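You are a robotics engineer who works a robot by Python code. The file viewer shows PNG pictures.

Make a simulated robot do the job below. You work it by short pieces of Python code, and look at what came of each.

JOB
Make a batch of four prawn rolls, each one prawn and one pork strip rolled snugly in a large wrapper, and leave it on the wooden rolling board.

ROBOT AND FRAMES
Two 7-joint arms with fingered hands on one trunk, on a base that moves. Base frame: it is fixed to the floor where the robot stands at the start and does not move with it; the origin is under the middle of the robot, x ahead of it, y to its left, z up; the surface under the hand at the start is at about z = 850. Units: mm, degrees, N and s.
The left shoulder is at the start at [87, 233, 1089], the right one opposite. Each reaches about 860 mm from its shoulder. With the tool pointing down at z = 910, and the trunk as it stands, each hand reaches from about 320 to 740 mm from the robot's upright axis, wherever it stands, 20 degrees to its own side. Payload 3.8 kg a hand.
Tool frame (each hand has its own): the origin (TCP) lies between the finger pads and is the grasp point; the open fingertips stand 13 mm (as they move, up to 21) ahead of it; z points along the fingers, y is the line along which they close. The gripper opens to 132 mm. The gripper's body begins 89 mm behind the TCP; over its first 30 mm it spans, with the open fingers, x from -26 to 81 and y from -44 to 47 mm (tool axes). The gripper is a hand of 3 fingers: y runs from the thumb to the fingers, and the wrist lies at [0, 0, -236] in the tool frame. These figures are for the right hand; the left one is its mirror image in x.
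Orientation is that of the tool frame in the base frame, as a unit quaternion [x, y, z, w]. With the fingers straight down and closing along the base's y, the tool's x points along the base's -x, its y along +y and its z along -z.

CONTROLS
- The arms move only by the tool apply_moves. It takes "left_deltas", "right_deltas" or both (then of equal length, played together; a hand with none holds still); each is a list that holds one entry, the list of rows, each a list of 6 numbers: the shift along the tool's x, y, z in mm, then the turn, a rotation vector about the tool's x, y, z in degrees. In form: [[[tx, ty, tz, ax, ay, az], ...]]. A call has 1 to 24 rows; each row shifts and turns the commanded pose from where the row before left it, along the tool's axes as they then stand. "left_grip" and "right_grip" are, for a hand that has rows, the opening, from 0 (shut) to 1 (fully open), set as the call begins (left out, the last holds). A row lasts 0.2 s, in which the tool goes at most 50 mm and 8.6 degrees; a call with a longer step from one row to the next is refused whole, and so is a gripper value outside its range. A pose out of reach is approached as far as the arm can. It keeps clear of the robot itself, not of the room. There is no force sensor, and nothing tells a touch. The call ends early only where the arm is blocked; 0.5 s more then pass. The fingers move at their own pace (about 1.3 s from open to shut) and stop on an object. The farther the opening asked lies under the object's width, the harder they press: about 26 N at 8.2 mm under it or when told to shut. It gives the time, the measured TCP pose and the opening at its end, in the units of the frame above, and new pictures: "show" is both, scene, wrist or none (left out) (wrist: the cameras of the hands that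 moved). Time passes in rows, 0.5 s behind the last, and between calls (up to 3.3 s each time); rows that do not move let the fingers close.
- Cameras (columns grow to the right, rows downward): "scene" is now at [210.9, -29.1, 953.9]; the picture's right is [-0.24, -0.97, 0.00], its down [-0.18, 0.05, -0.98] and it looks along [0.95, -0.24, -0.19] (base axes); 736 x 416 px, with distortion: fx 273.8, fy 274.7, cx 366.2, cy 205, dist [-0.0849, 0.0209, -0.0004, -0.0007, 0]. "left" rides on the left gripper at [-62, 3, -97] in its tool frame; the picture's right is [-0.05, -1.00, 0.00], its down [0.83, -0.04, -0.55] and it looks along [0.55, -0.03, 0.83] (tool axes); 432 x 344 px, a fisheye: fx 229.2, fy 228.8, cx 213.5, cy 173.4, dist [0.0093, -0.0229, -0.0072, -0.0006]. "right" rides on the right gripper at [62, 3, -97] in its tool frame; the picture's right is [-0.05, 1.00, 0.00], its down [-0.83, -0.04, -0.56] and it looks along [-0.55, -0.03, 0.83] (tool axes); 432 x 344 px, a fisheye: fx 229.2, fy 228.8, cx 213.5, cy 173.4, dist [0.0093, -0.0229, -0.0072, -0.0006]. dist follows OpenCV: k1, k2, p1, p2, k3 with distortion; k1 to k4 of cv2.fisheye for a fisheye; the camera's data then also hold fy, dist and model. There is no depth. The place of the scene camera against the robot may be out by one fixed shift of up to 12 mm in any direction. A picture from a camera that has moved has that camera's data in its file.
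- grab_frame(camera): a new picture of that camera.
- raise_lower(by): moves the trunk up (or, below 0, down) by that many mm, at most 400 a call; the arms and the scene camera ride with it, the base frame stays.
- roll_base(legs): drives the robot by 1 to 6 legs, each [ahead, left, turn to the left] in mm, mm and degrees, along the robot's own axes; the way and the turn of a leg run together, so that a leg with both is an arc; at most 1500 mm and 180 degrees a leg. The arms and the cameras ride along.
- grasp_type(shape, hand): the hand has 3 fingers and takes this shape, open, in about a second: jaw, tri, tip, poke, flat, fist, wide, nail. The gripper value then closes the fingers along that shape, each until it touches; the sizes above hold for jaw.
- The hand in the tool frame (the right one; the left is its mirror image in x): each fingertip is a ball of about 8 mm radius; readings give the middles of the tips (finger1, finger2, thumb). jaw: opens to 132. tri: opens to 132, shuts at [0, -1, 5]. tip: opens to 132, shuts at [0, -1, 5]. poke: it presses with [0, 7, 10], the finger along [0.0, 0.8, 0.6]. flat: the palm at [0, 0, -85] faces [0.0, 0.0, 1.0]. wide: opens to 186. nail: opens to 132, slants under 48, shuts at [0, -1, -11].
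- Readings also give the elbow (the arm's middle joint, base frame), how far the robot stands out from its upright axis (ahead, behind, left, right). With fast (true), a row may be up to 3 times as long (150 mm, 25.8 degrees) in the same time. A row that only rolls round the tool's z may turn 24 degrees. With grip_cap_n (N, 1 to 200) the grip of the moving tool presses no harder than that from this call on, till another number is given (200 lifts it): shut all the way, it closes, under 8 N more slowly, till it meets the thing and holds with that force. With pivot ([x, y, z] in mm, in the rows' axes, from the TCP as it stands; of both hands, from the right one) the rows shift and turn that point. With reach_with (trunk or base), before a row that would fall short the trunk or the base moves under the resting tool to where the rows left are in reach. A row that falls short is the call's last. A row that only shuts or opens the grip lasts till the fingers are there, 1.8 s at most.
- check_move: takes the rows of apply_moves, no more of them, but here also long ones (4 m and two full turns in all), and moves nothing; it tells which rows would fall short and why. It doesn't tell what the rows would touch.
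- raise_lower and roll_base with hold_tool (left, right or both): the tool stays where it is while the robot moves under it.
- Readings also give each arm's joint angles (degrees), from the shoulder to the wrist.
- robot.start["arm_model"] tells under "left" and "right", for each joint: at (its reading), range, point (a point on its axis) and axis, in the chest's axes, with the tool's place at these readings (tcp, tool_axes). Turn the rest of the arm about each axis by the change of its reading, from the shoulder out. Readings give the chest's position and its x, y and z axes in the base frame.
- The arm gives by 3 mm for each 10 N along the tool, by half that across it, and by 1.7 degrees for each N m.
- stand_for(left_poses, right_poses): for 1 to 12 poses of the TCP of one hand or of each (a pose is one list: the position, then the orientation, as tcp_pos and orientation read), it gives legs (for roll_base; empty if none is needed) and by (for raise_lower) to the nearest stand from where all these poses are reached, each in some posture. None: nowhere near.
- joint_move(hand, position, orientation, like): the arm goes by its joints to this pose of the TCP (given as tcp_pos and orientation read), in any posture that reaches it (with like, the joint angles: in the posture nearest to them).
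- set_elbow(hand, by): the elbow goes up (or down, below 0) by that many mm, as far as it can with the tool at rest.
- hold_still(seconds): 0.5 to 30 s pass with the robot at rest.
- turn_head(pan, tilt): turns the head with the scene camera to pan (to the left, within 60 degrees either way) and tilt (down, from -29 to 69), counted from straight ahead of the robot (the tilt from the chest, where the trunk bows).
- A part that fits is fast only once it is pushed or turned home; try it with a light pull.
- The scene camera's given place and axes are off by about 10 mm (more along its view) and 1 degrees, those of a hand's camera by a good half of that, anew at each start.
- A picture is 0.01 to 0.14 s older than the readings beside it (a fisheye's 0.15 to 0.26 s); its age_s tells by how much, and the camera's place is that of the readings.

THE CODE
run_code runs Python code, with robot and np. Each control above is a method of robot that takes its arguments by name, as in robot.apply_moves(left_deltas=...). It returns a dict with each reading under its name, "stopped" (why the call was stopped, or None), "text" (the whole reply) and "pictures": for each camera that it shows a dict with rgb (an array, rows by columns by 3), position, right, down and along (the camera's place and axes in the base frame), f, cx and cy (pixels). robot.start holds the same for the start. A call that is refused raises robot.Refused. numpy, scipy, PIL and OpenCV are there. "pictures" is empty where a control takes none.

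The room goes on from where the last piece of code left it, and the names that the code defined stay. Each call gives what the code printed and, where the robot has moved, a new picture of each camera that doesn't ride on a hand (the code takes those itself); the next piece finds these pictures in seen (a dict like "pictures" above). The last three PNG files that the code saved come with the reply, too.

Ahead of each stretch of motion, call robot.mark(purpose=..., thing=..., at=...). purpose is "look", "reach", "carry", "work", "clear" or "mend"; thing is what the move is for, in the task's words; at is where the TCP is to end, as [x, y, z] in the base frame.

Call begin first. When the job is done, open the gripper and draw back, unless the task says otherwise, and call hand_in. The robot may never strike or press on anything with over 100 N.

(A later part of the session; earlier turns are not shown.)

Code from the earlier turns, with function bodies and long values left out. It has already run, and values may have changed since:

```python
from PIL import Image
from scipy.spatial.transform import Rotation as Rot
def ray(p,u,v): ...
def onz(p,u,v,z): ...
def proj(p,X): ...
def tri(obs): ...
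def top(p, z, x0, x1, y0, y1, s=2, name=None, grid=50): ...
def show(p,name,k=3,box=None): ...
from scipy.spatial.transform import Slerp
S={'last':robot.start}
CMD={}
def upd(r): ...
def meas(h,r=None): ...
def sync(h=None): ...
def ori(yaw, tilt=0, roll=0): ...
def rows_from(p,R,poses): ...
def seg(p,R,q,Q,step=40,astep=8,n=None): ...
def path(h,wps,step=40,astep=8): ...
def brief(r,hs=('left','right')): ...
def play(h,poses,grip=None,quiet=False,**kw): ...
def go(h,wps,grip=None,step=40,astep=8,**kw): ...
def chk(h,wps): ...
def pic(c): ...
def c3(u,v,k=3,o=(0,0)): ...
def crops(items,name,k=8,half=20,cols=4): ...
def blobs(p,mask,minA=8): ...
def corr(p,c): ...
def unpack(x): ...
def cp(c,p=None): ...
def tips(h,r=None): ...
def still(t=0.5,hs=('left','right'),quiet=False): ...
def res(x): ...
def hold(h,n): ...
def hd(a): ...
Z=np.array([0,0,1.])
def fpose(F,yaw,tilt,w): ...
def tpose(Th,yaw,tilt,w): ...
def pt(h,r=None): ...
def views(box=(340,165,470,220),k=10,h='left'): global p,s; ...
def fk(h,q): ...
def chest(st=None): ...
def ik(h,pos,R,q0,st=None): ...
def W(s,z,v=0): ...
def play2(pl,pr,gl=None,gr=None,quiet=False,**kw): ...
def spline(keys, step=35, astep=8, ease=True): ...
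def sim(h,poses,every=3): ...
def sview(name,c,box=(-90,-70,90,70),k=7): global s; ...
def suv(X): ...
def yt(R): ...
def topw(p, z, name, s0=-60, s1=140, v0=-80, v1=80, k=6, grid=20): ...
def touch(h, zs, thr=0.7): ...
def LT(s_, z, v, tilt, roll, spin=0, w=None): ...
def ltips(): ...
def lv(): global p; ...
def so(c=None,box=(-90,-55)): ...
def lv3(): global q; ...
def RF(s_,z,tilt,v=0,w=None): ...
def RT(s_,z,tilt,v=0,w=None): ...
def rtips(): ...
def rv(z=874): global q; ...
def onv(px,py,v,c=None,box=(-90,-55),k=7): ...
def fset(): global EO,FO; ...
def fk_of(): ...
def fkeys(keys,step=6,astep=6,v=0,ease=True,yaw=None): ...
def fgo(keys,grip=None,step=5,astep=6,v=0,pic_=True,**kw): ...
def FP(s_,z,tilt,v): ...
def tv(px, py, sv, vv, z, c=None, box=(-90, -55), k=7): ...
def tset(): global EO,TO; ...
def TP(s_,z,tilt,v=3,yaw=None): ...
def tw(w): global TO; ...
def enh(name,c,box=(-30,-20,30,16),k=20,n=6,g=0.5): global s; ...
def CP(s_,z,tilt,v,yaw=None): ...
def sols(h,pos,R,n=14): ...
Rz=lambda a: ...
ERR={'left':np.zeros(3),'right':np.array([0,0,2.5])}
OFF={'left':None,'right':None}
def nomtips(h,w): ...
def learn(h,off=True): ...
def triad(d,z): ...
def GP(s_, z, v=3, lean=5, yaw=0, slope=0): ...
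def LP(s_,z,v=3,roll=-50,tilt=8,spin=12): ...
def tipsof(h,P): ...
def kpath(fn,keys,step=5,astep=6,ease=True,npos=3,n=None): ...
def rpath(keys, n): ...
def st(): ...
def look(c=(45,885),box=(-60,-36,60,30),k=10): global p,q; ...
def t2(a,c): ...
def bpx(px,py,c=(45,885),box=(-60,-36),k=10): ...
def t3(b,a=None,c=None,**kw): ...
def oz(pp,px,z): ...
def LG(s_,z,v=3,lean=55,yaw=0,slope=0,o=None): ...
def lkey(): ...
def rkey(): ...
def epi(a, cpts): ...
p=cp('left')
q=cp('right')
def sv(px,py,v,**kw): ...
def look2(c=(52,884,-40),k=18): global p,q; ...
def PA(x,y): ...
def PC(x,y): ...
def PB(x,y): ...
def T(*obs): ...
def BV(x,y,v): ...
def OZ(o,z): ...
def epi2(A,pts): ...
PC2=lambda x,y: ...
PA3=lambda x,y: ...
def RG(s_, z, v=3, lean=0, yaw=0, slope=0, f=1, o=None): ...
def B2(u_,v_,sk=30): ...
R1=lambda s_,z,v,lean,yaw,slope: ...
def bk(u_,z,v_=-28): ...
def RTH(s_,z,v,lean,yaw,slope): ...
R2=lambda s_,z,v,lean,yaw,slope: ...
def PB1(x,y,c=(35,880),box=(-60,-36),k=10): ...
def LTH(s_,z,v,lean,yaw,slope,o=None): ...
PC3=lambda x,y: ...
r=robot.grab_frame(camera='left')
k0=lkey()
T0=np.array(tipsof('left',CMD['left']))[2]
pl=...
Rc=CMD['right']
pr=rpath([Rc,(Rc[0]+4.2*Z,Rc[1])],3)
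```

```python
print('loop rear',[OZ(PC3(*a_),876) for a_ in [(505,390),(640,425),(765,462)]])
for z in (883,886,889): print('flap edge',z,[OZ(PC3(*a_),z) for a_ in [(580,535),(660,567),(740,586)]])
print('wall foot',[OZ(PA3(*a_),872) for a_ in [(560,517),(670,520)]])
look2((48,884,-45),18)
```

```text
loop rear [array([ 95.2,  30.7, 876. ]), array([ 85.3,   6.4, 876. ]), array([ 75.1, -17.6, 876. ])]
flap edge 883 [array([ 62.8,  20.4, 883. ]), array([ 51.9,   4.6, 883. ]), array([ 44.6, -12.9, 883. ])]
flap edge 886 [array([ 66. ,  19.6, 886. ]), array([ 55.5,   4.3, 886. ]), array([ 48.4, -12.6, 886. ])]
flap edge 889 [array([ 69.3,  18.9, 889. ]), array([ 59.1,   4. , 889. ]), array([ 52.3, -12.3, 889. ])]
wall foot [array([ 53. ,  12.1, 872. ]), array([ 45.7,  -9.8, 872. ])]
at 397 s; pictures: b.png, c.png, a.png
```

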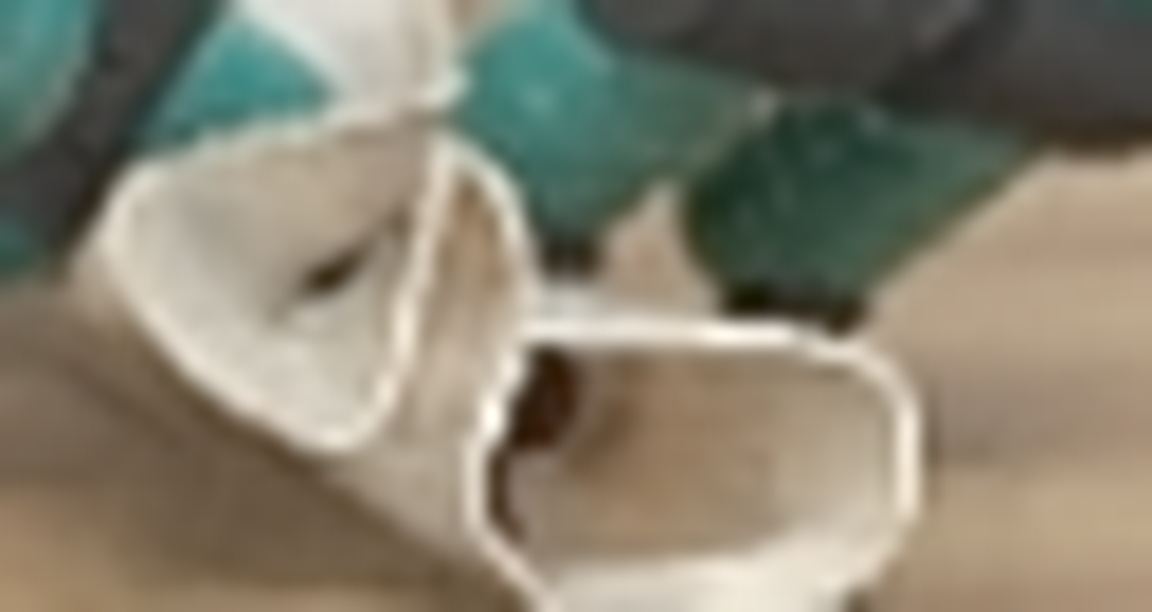

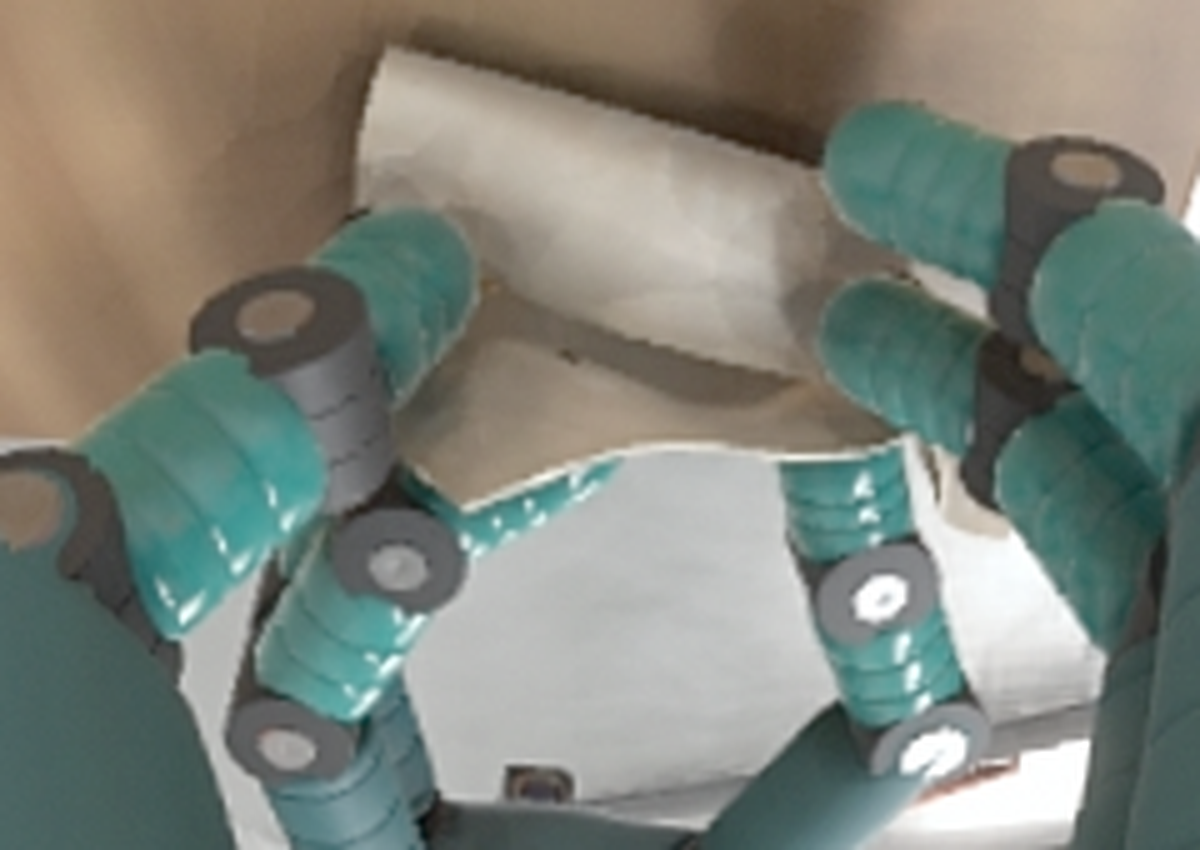

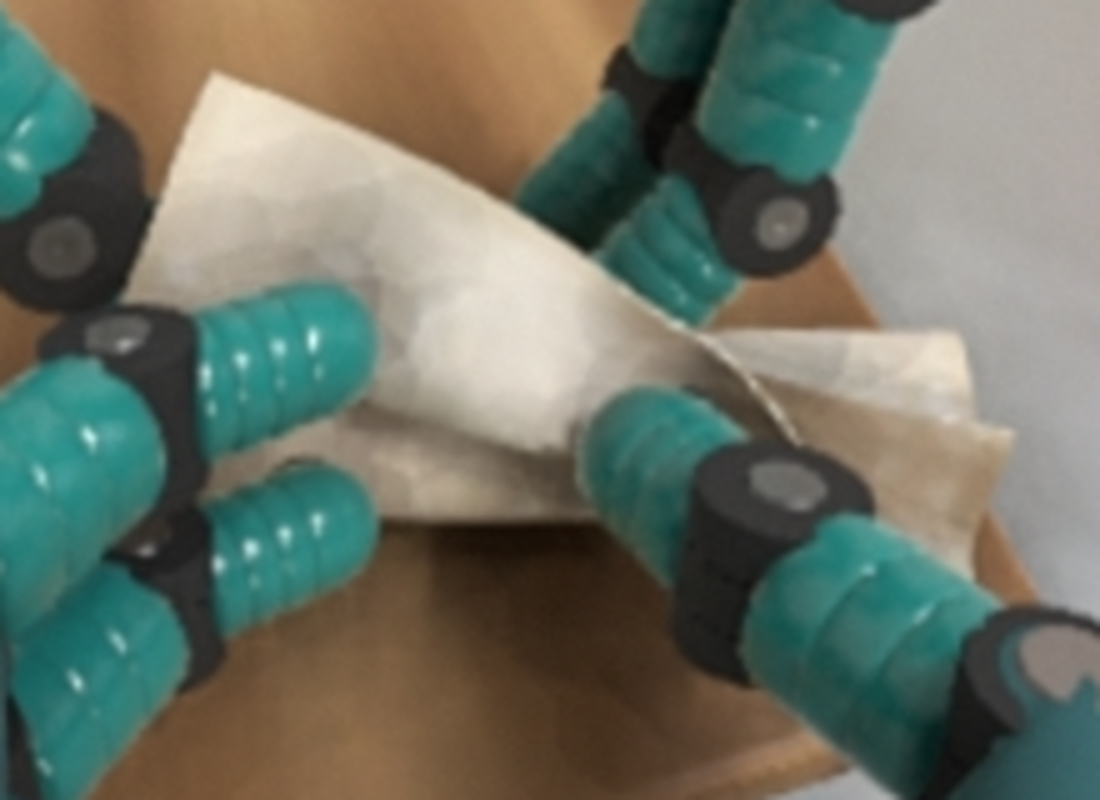

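```python
ERR['right']=np.array([-1.5,0.8,2.3]); OFF['right']=nomtips('right',64)
Rc=CMD['right']; Rn=R2(64,892.8,-8.5,-13,-17.2,1)
print(tipsof('right',Rn))
sl=Slerp([0,1],Rot.concatenate([Rc[1],Rn[1]]))
pr=[(Rc[0]+(Rn[0]-Rc[0])*t_,sl(t_)) for t_ in (0.7,1.0)]
play('right',pr,grip=64/132,quiet=True); st(); print(S['last']['right_fingertips']); look((50,890))
```

```text
[[75.4, -51.3, 886.7], [51.8, -47.9, 892.1], [76.2, 30.9, 893.5]]
L [[59.4, 15.2, 903.1], [51.1, 20.7, 881.3], [42.2, -19.4, 891.1]] w 22.2 d [ 0.5  2.3 -0.2] elb [468.1, 112.1, 999.5]
R [[75.6, -50.3, 885.3], [52.6, -48.8, 890.7], [76.0, 31.7, 892.5]] w 64.8 d [-2.3  1.2  3.4] elb [249.1, -528.8, 1180.8]
[[11.9, 40.3, 5.1], [-11.7, 41.9, 4.9], [-0.2, -41.1, 4.1]]
at 398 s; pictures: scene, a.png, b.png, c.png
```

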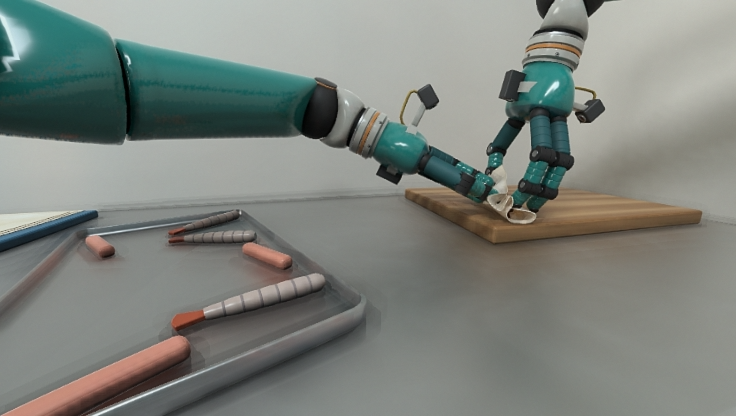

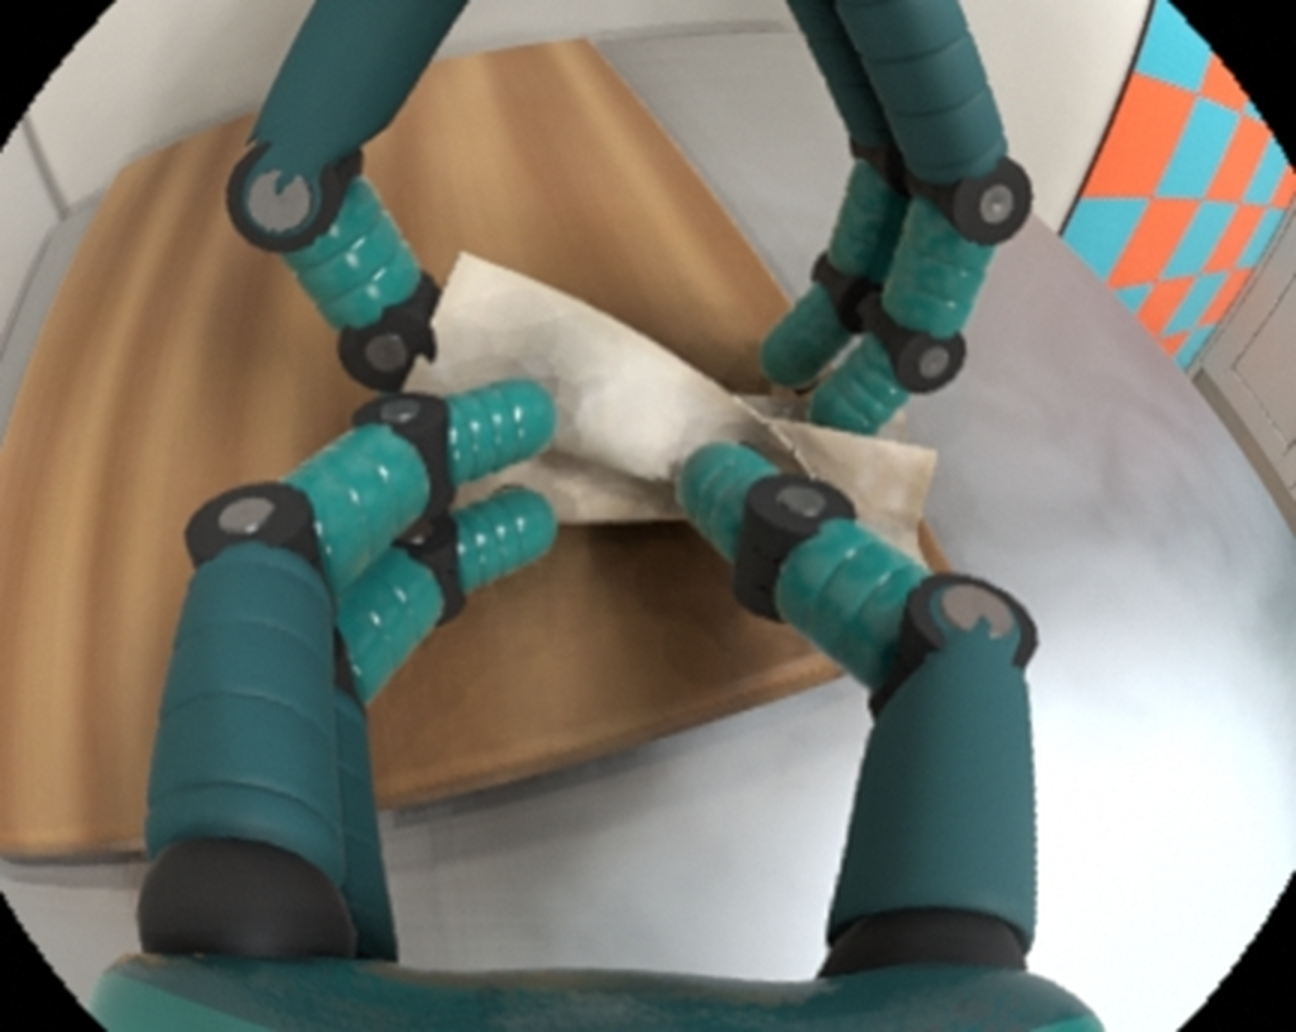

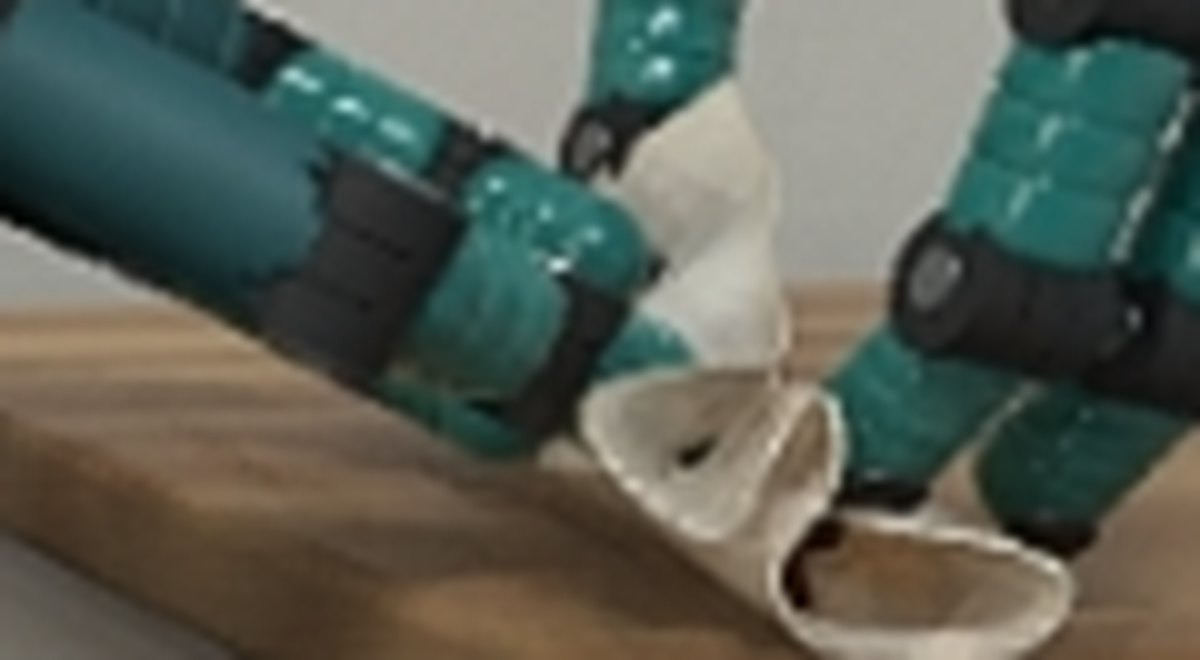

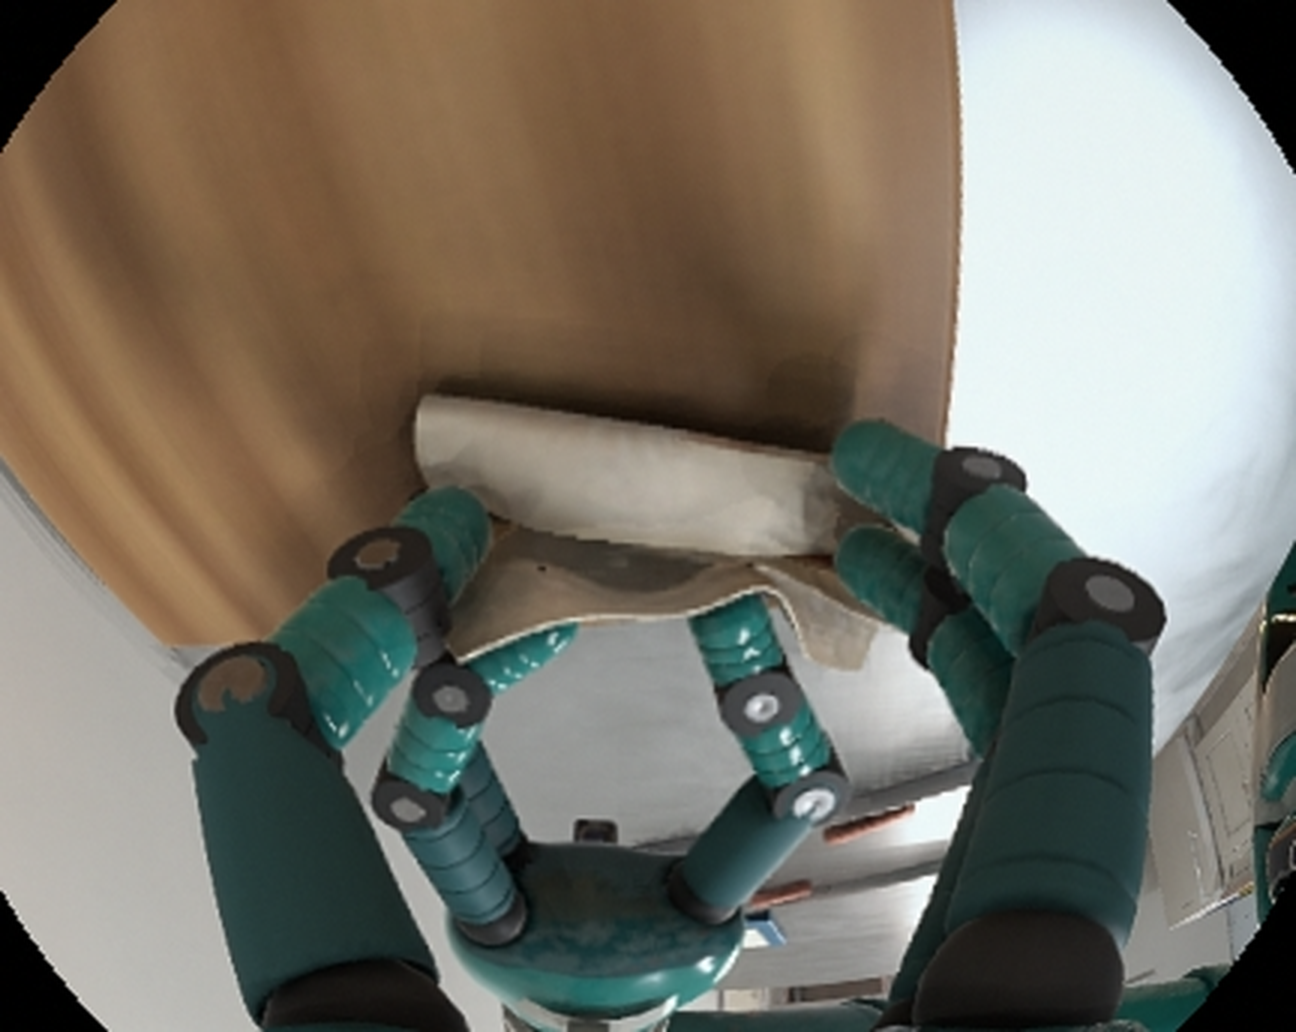

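```python
learn('left',off=False); k0=lkey(); print(np.round(k0,1))
pl=kpath(LG,[k0,[48.5,893,-3,63,-13,-9],[54,898,-7,64,-15,-4],[60.5,896.5,-10,64,-17,-2]],step=3,astep=3)
for a_ in pl: print(tipsof('left',a_))
play('left',pl,quiet=True); st(); look((55,890))
```

```text
[ 46.5 885.9   0.7  62.  -13.  -12.5]
[[59.5, 14.5, 904.5], [51.3, 20.2, 882.7], [42.0, -19.9, 891.5]]
[[59.9, 13.0, 907.2], [51.8, 19.1, 885.5], [42.5, -21.1, 893.5]]
[[60.6, 11.4, 909.9], [52.6, 17.9, 888.2], [43.3, -22.4, 895.4]]
[[61.6, 9.6, 912.4], [53.7, 16.7, 890.9], [44.3, -23.8, 897.0]]
[[63.0, 7.8, 914.8], [55.4, 15.5, 893.4], [45.6, -25.1, 898.3]]
[[64.9, 5.9, 916.8], [57.5, 14.3, 895.6], [47.1, -26.3, 899.3]]
[[67.3, 3.9, 917.6], [60.0, 12.9, 896.6], [49.0, -27.6, 899.4]]
[[69.8, 2.2, 917.6], [62.7, 11.7, 896.8], [51.2, -28.7, 898.8]]
[[72.4, 0.8, 917.0], [65.4, 10.6, 896.3], [53.3, -29.7, 897.9]]
[[73.6, 0.2, 916.5], [66.6, 10.1, 895.8], [54.4, -30.1, 897.2]]
L [[72.0, 0.2, 915.5], [65.0, 10.0, 894.7], [53.5, -28.9, 896.7]] w 22.4 d [0.3 0.8 0.7] elb [468.4, 112.2, 1005.3]
R [[75.8, -50.5, 885.2], [52.3, -48.2, 889.9], [75.9, 31.5, 892.3]] w 63.7 d [-2.1  1.2  3.6] elb [249.1, -528.8, 1180.8]
at 401 s; pictures: scene, a.png, b.png, c.png
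```

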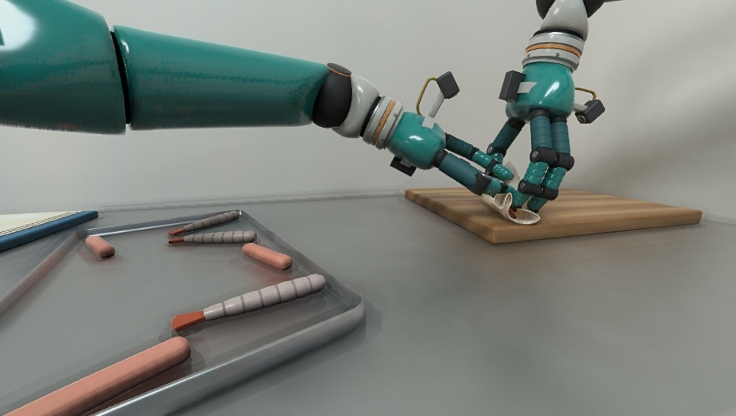

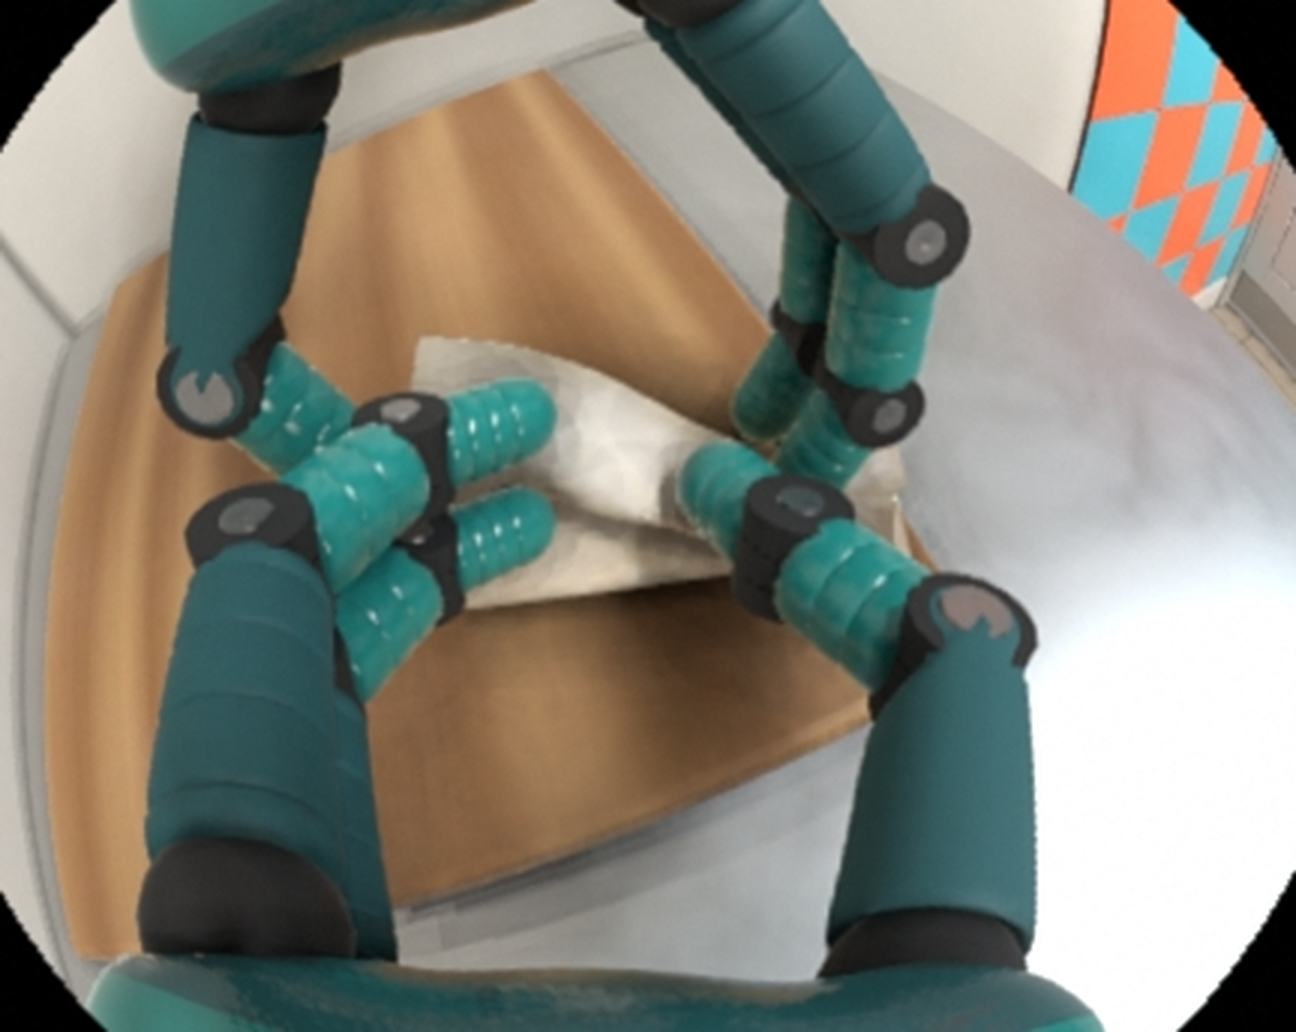

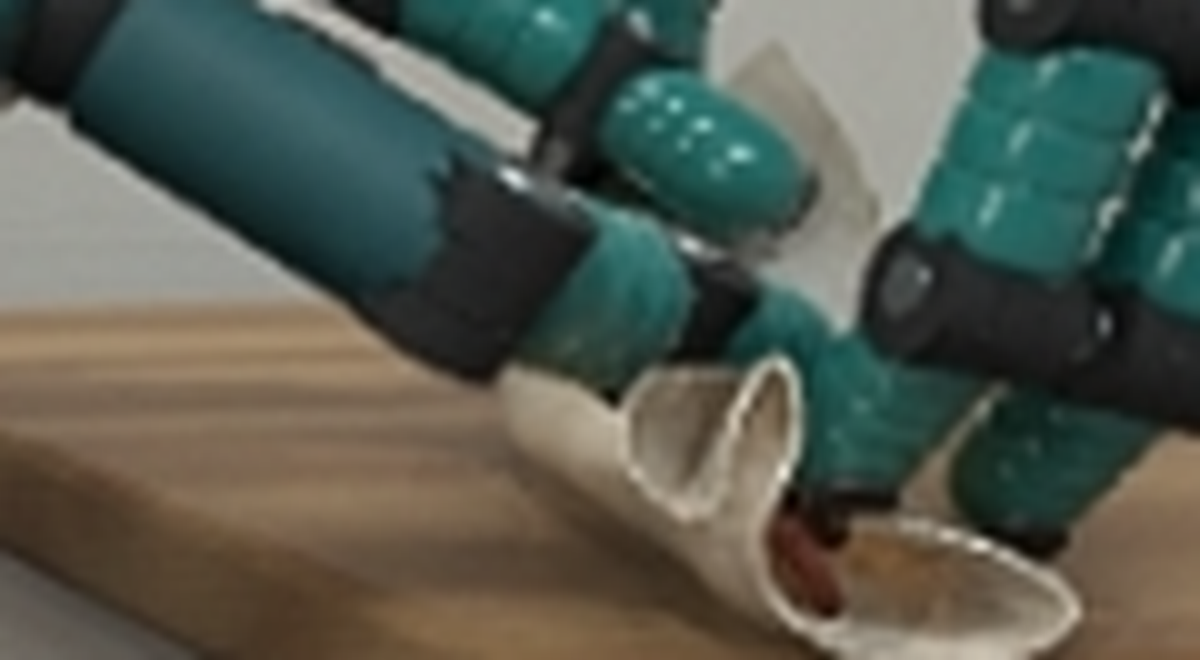

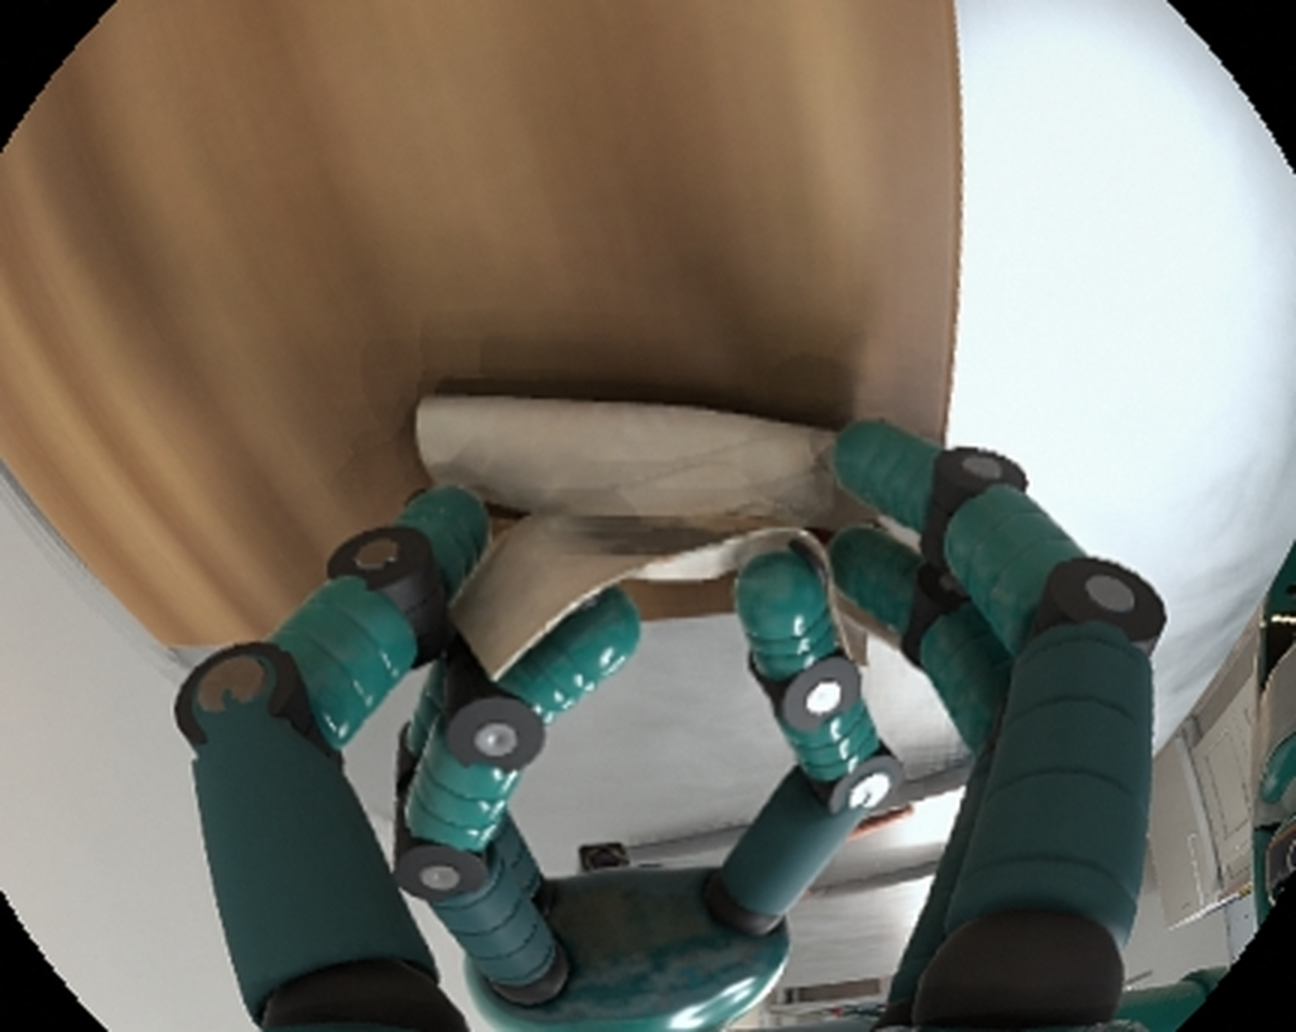

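```python
print('loop rear',[OZ(PC3(*a_),876) for a_ in [(425,398),(560,398),(690,405),(820,430)]])
for z in (883,886,889): print('flap edge',z,[OZ(PC3(*a_),z) for a_ in [(500,512),(600,516),(700,517),(800,520)]])
print('wall foot',[OZ(PA3(*a_),874) for a_ in [(480,607),(600,596),(720,578)]])
look2((52,884,-45),18)
im=q['rgb'][120:220,130:310].astype(float); im=255*(im/255)**0.6
Image.fromarray(im.astype(np.uint8)).resize((180*7,100*7),Image.LANCZOS).save('c.png')
```

```text
loop rear [array([ 94.9,  30.9, 876. ]), array([ 89.9,   5.4, 876. ]), array([ 84.5, -17.6, 876. ]), array([ 75.3, -41.2, 876. ])]
flap edge 883 [array([ 69.8,  22.7, 883. ]), array([ 65.7,   3. , 883. ]), array([ 62.4, -16.3, 883. ]), array([ 58.6, -35.9, 883. ])]
flap edge 886 [array([ 72.6,  21.1, 886. ]), array([ 68.6,   2.1, 886. ]), array([ 65.5, -16.7, 886. ]), array([ 61.8, -35.6, 886. ])]
flap edge 889 [array([ 75.5,  19.5, 889. ]), array([ 71.6,   1.1, 889. ]), array([ 68.6, -17. , 889. ]), array([ 65. , -35.3, 889. ])]
wall foot [array([ 62.9,  27. , 874. ]), array([ 54.1,   1.4, 874. ]), array([ 47.1, -23.2, 874. ])]
at 401 s; pictures: b.png, a.png, c.png
```

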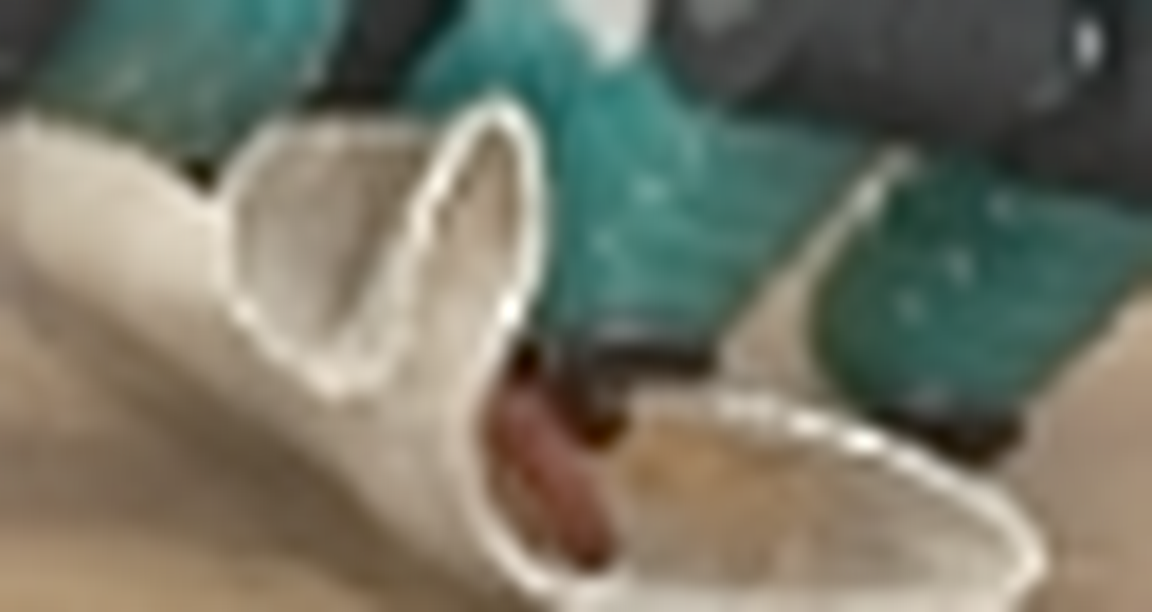

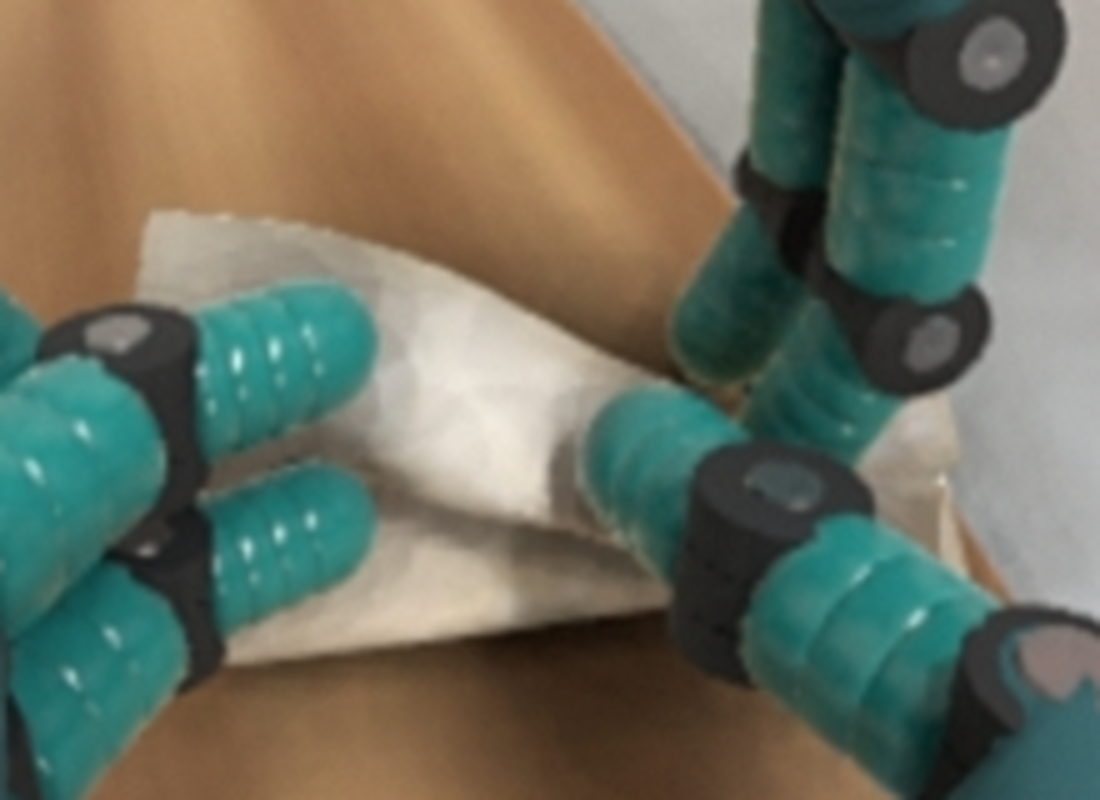

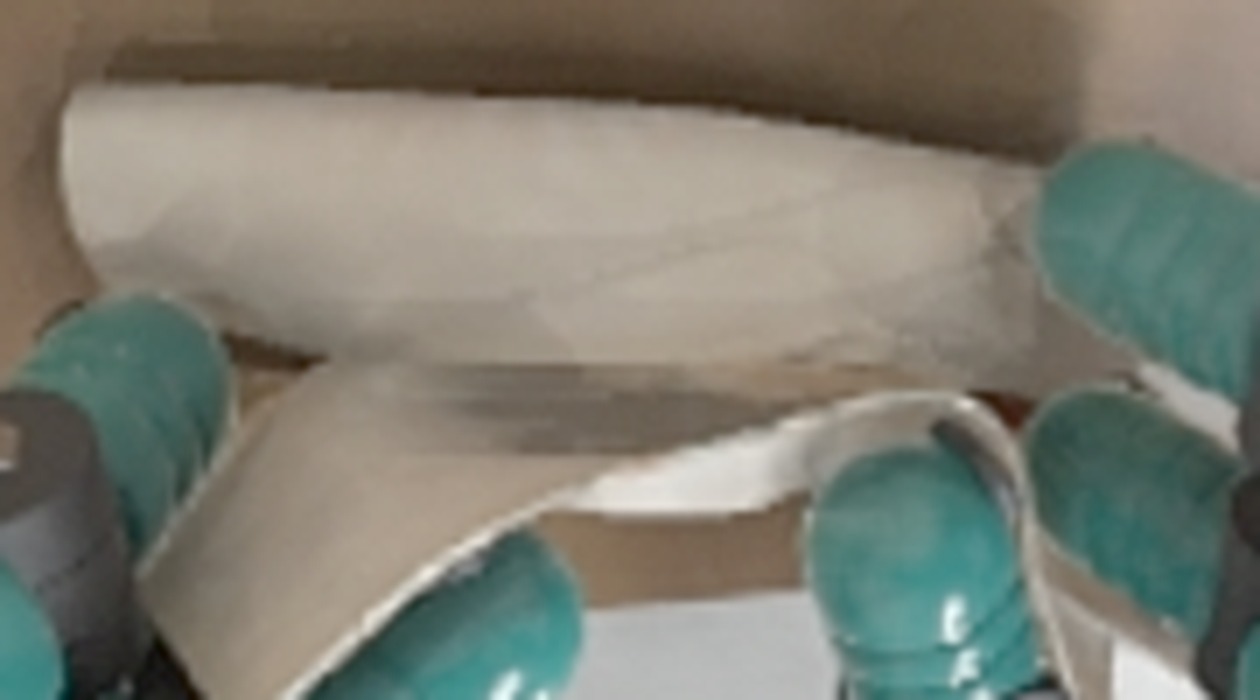

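```python
def BA(b_,a_): return (70+0.94*b_+0.342*a_, 8-0.342*b_+0.94*a_)
def RK(b_,z,a_,lean,yaw,slope=0): s_,v_=BA(b_,a_); return R2(s_,z,v_,lean,yaw,slope)
learn('right')
robot.mark(purpose='mend',thing='short flap of the wrapper',at=W(100,886,-24).tolist())
pr=rpath([CMD['right'],RK(7,898,-17.5,-13,-17),RK(24,903,-19,-11,-17)],5)
play('right',pr,quiet=True)
OFF['right']=nomtips('right',30)
pr=rpath([CMD['right'],RK(38,899,-21,-9,-17),RK(41,887,-21,-8,-17)],5)
play('right',pr,grip=30/132,quiet=True); st(); print(S['last']['right_fingertips']); look((60,888))
```

```text
L [[72.1, 0.2, 915.5], [65.1, 10.0, 894.7], [53.6, -28.9, 896.7]] w 22.4 d [0.3 0.9 0.7] elb [468.4, 112.2, 1005.3]
R [[118.1, -50.7, 883.4], [93.8, -49.9, 886.7], [108.3, -4.7, 886.8]] w 27.9 d [-0.6  0.9  4.2] elb [232.5, -535.1, 1177.9]
[[12.0, 22.3, 4.6], [-12.6, 22.5, 4.8], [-0.1, -23.3, 3.6]]
at 404 s; pictures: scene, a.png, b.png, c.png
```

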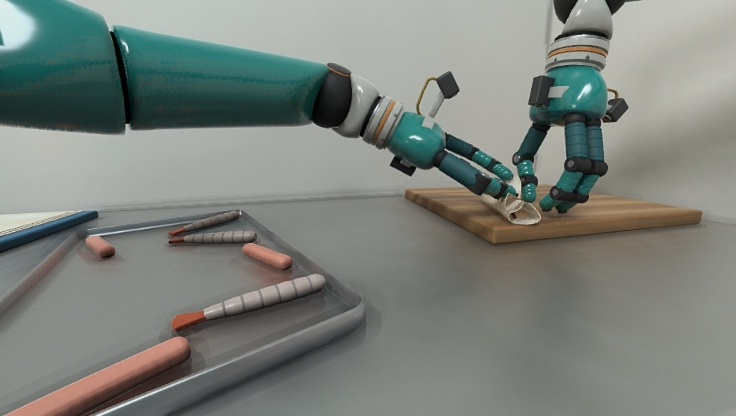

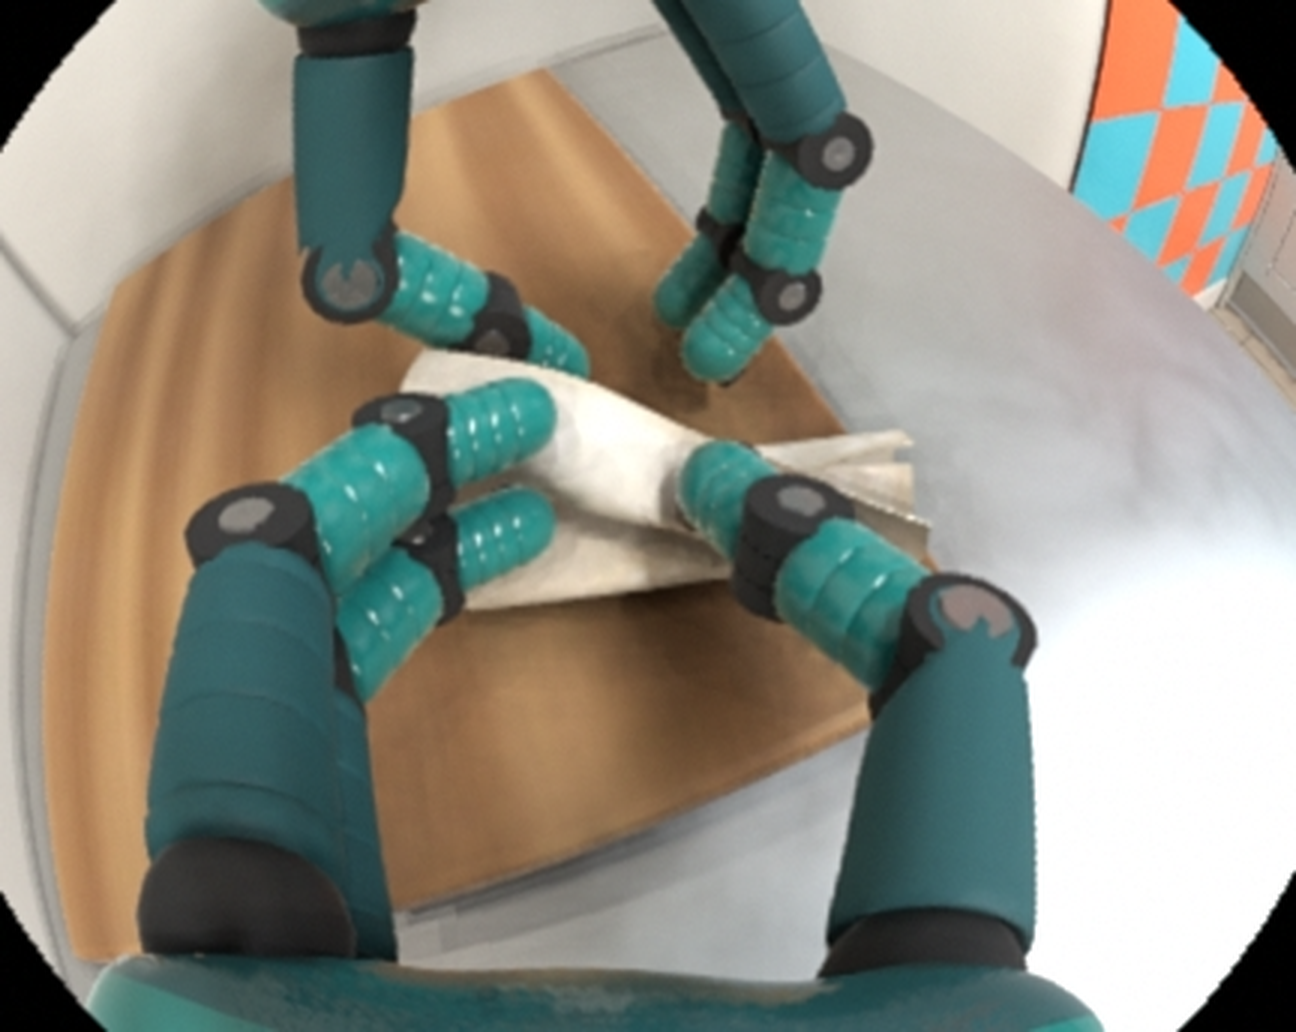

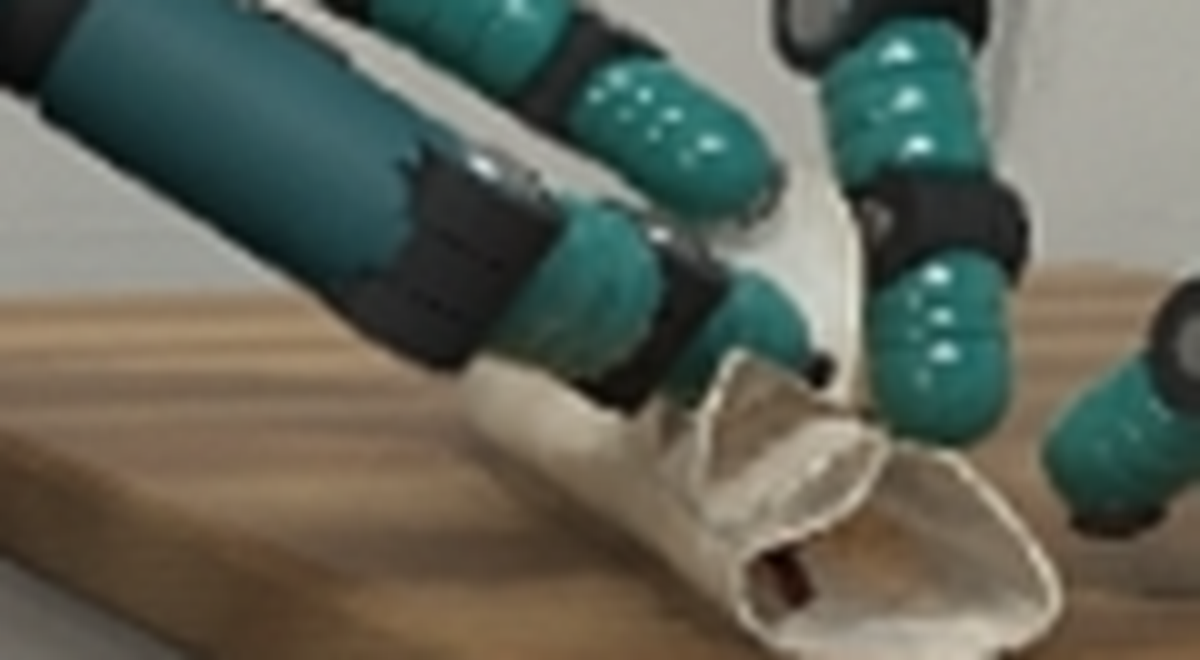

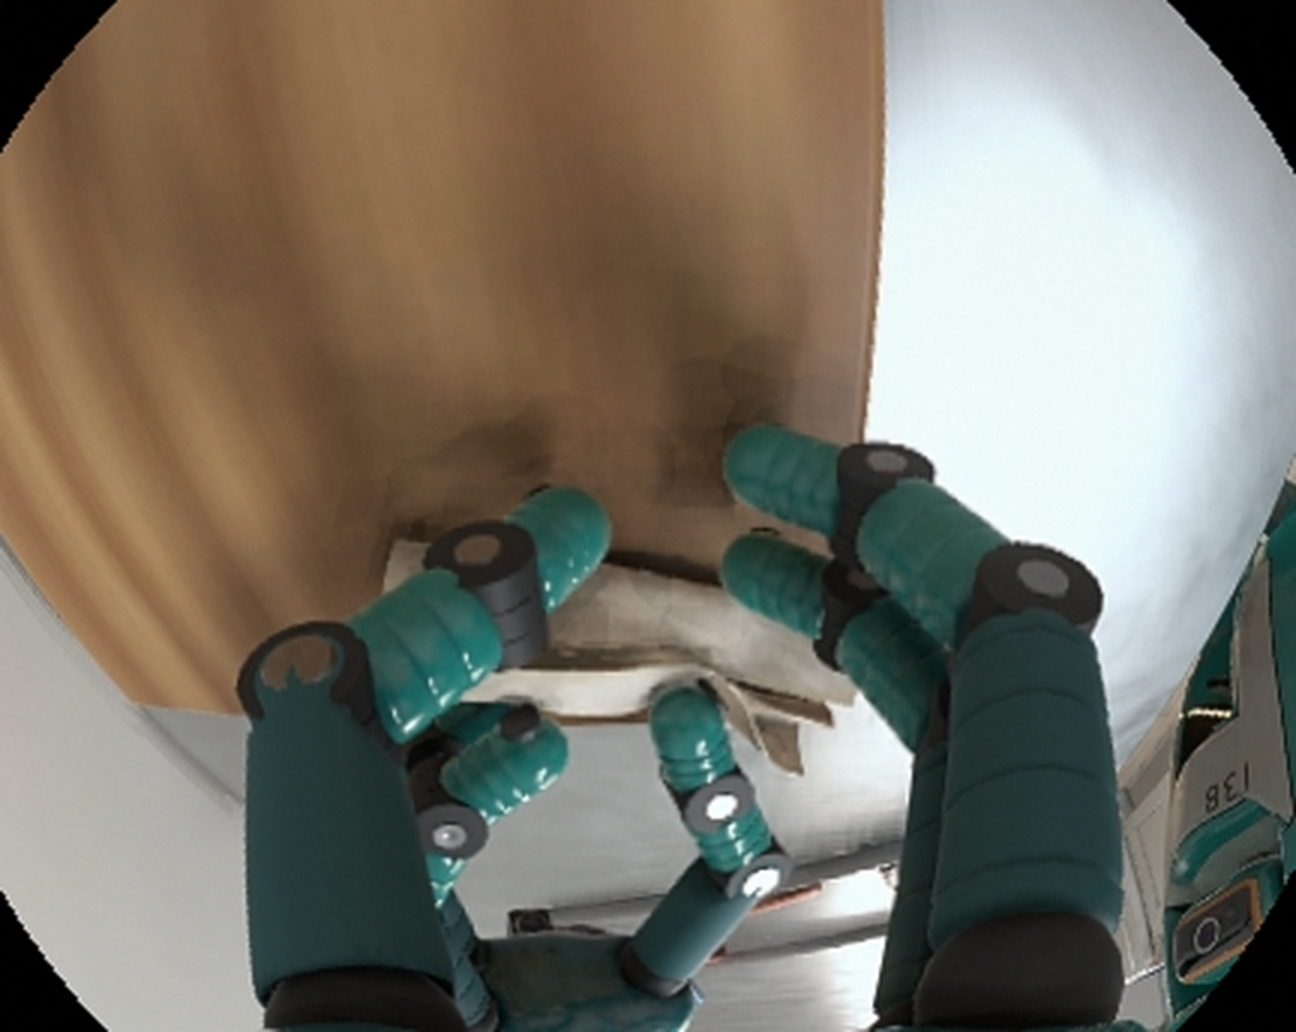

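```python
look2((58,886,-40),18)
im=q['rgb'][165:275,115:305].astype(float); im=255*(im/255)**0.6
Image.fromarray(im.astype(np.uint8)).resize((190*7,110*7),Image.LANCZOS).save('c.png')
def ba(X): X=np.array(X); d=X[:2]-[70,8]; return np.round([d[0]*.94-d[1]*.342,d[0]*.342+d[1]*.94,X[2]],1)
print('loop rear',[ba(OZ(PC3(*a_),875)) for a_ in [(395,541),(620,568),(715,586)]])
print('flap near corner',ba(T(PC3(855,703),PB1(890,440,(60,888)))[0]),T(PC3(855,703),PB1(890,440,(60,888)),PA3(912,443)))
print('nose',T(PC3(832,722),PB1(880,435,(60,888)),PA3(912,466)))
print('tail corner',T(PC3(800,772),PB1(735,350,(60,888)),PA3(930,525)))
```

```text
loop rear [array([ 16.8,  29.6, 875. ]), array([ 22.9, -20.1, 875. ]), array([ 23.1, -41.7, 875. ])]
flap near corner [  2.9 -82.4 891.1] (array([ 47.6, -68.7, 891.8]), np.float64(4.3))
nose (array([ 44.1, -65.7, 892.6]), np.float64(1.2))
tail corner (array([ 29.9, -58.5, 899.5]), np.float64(2.0))
at 404 s; pictures: b.png, a.png, c.png
```

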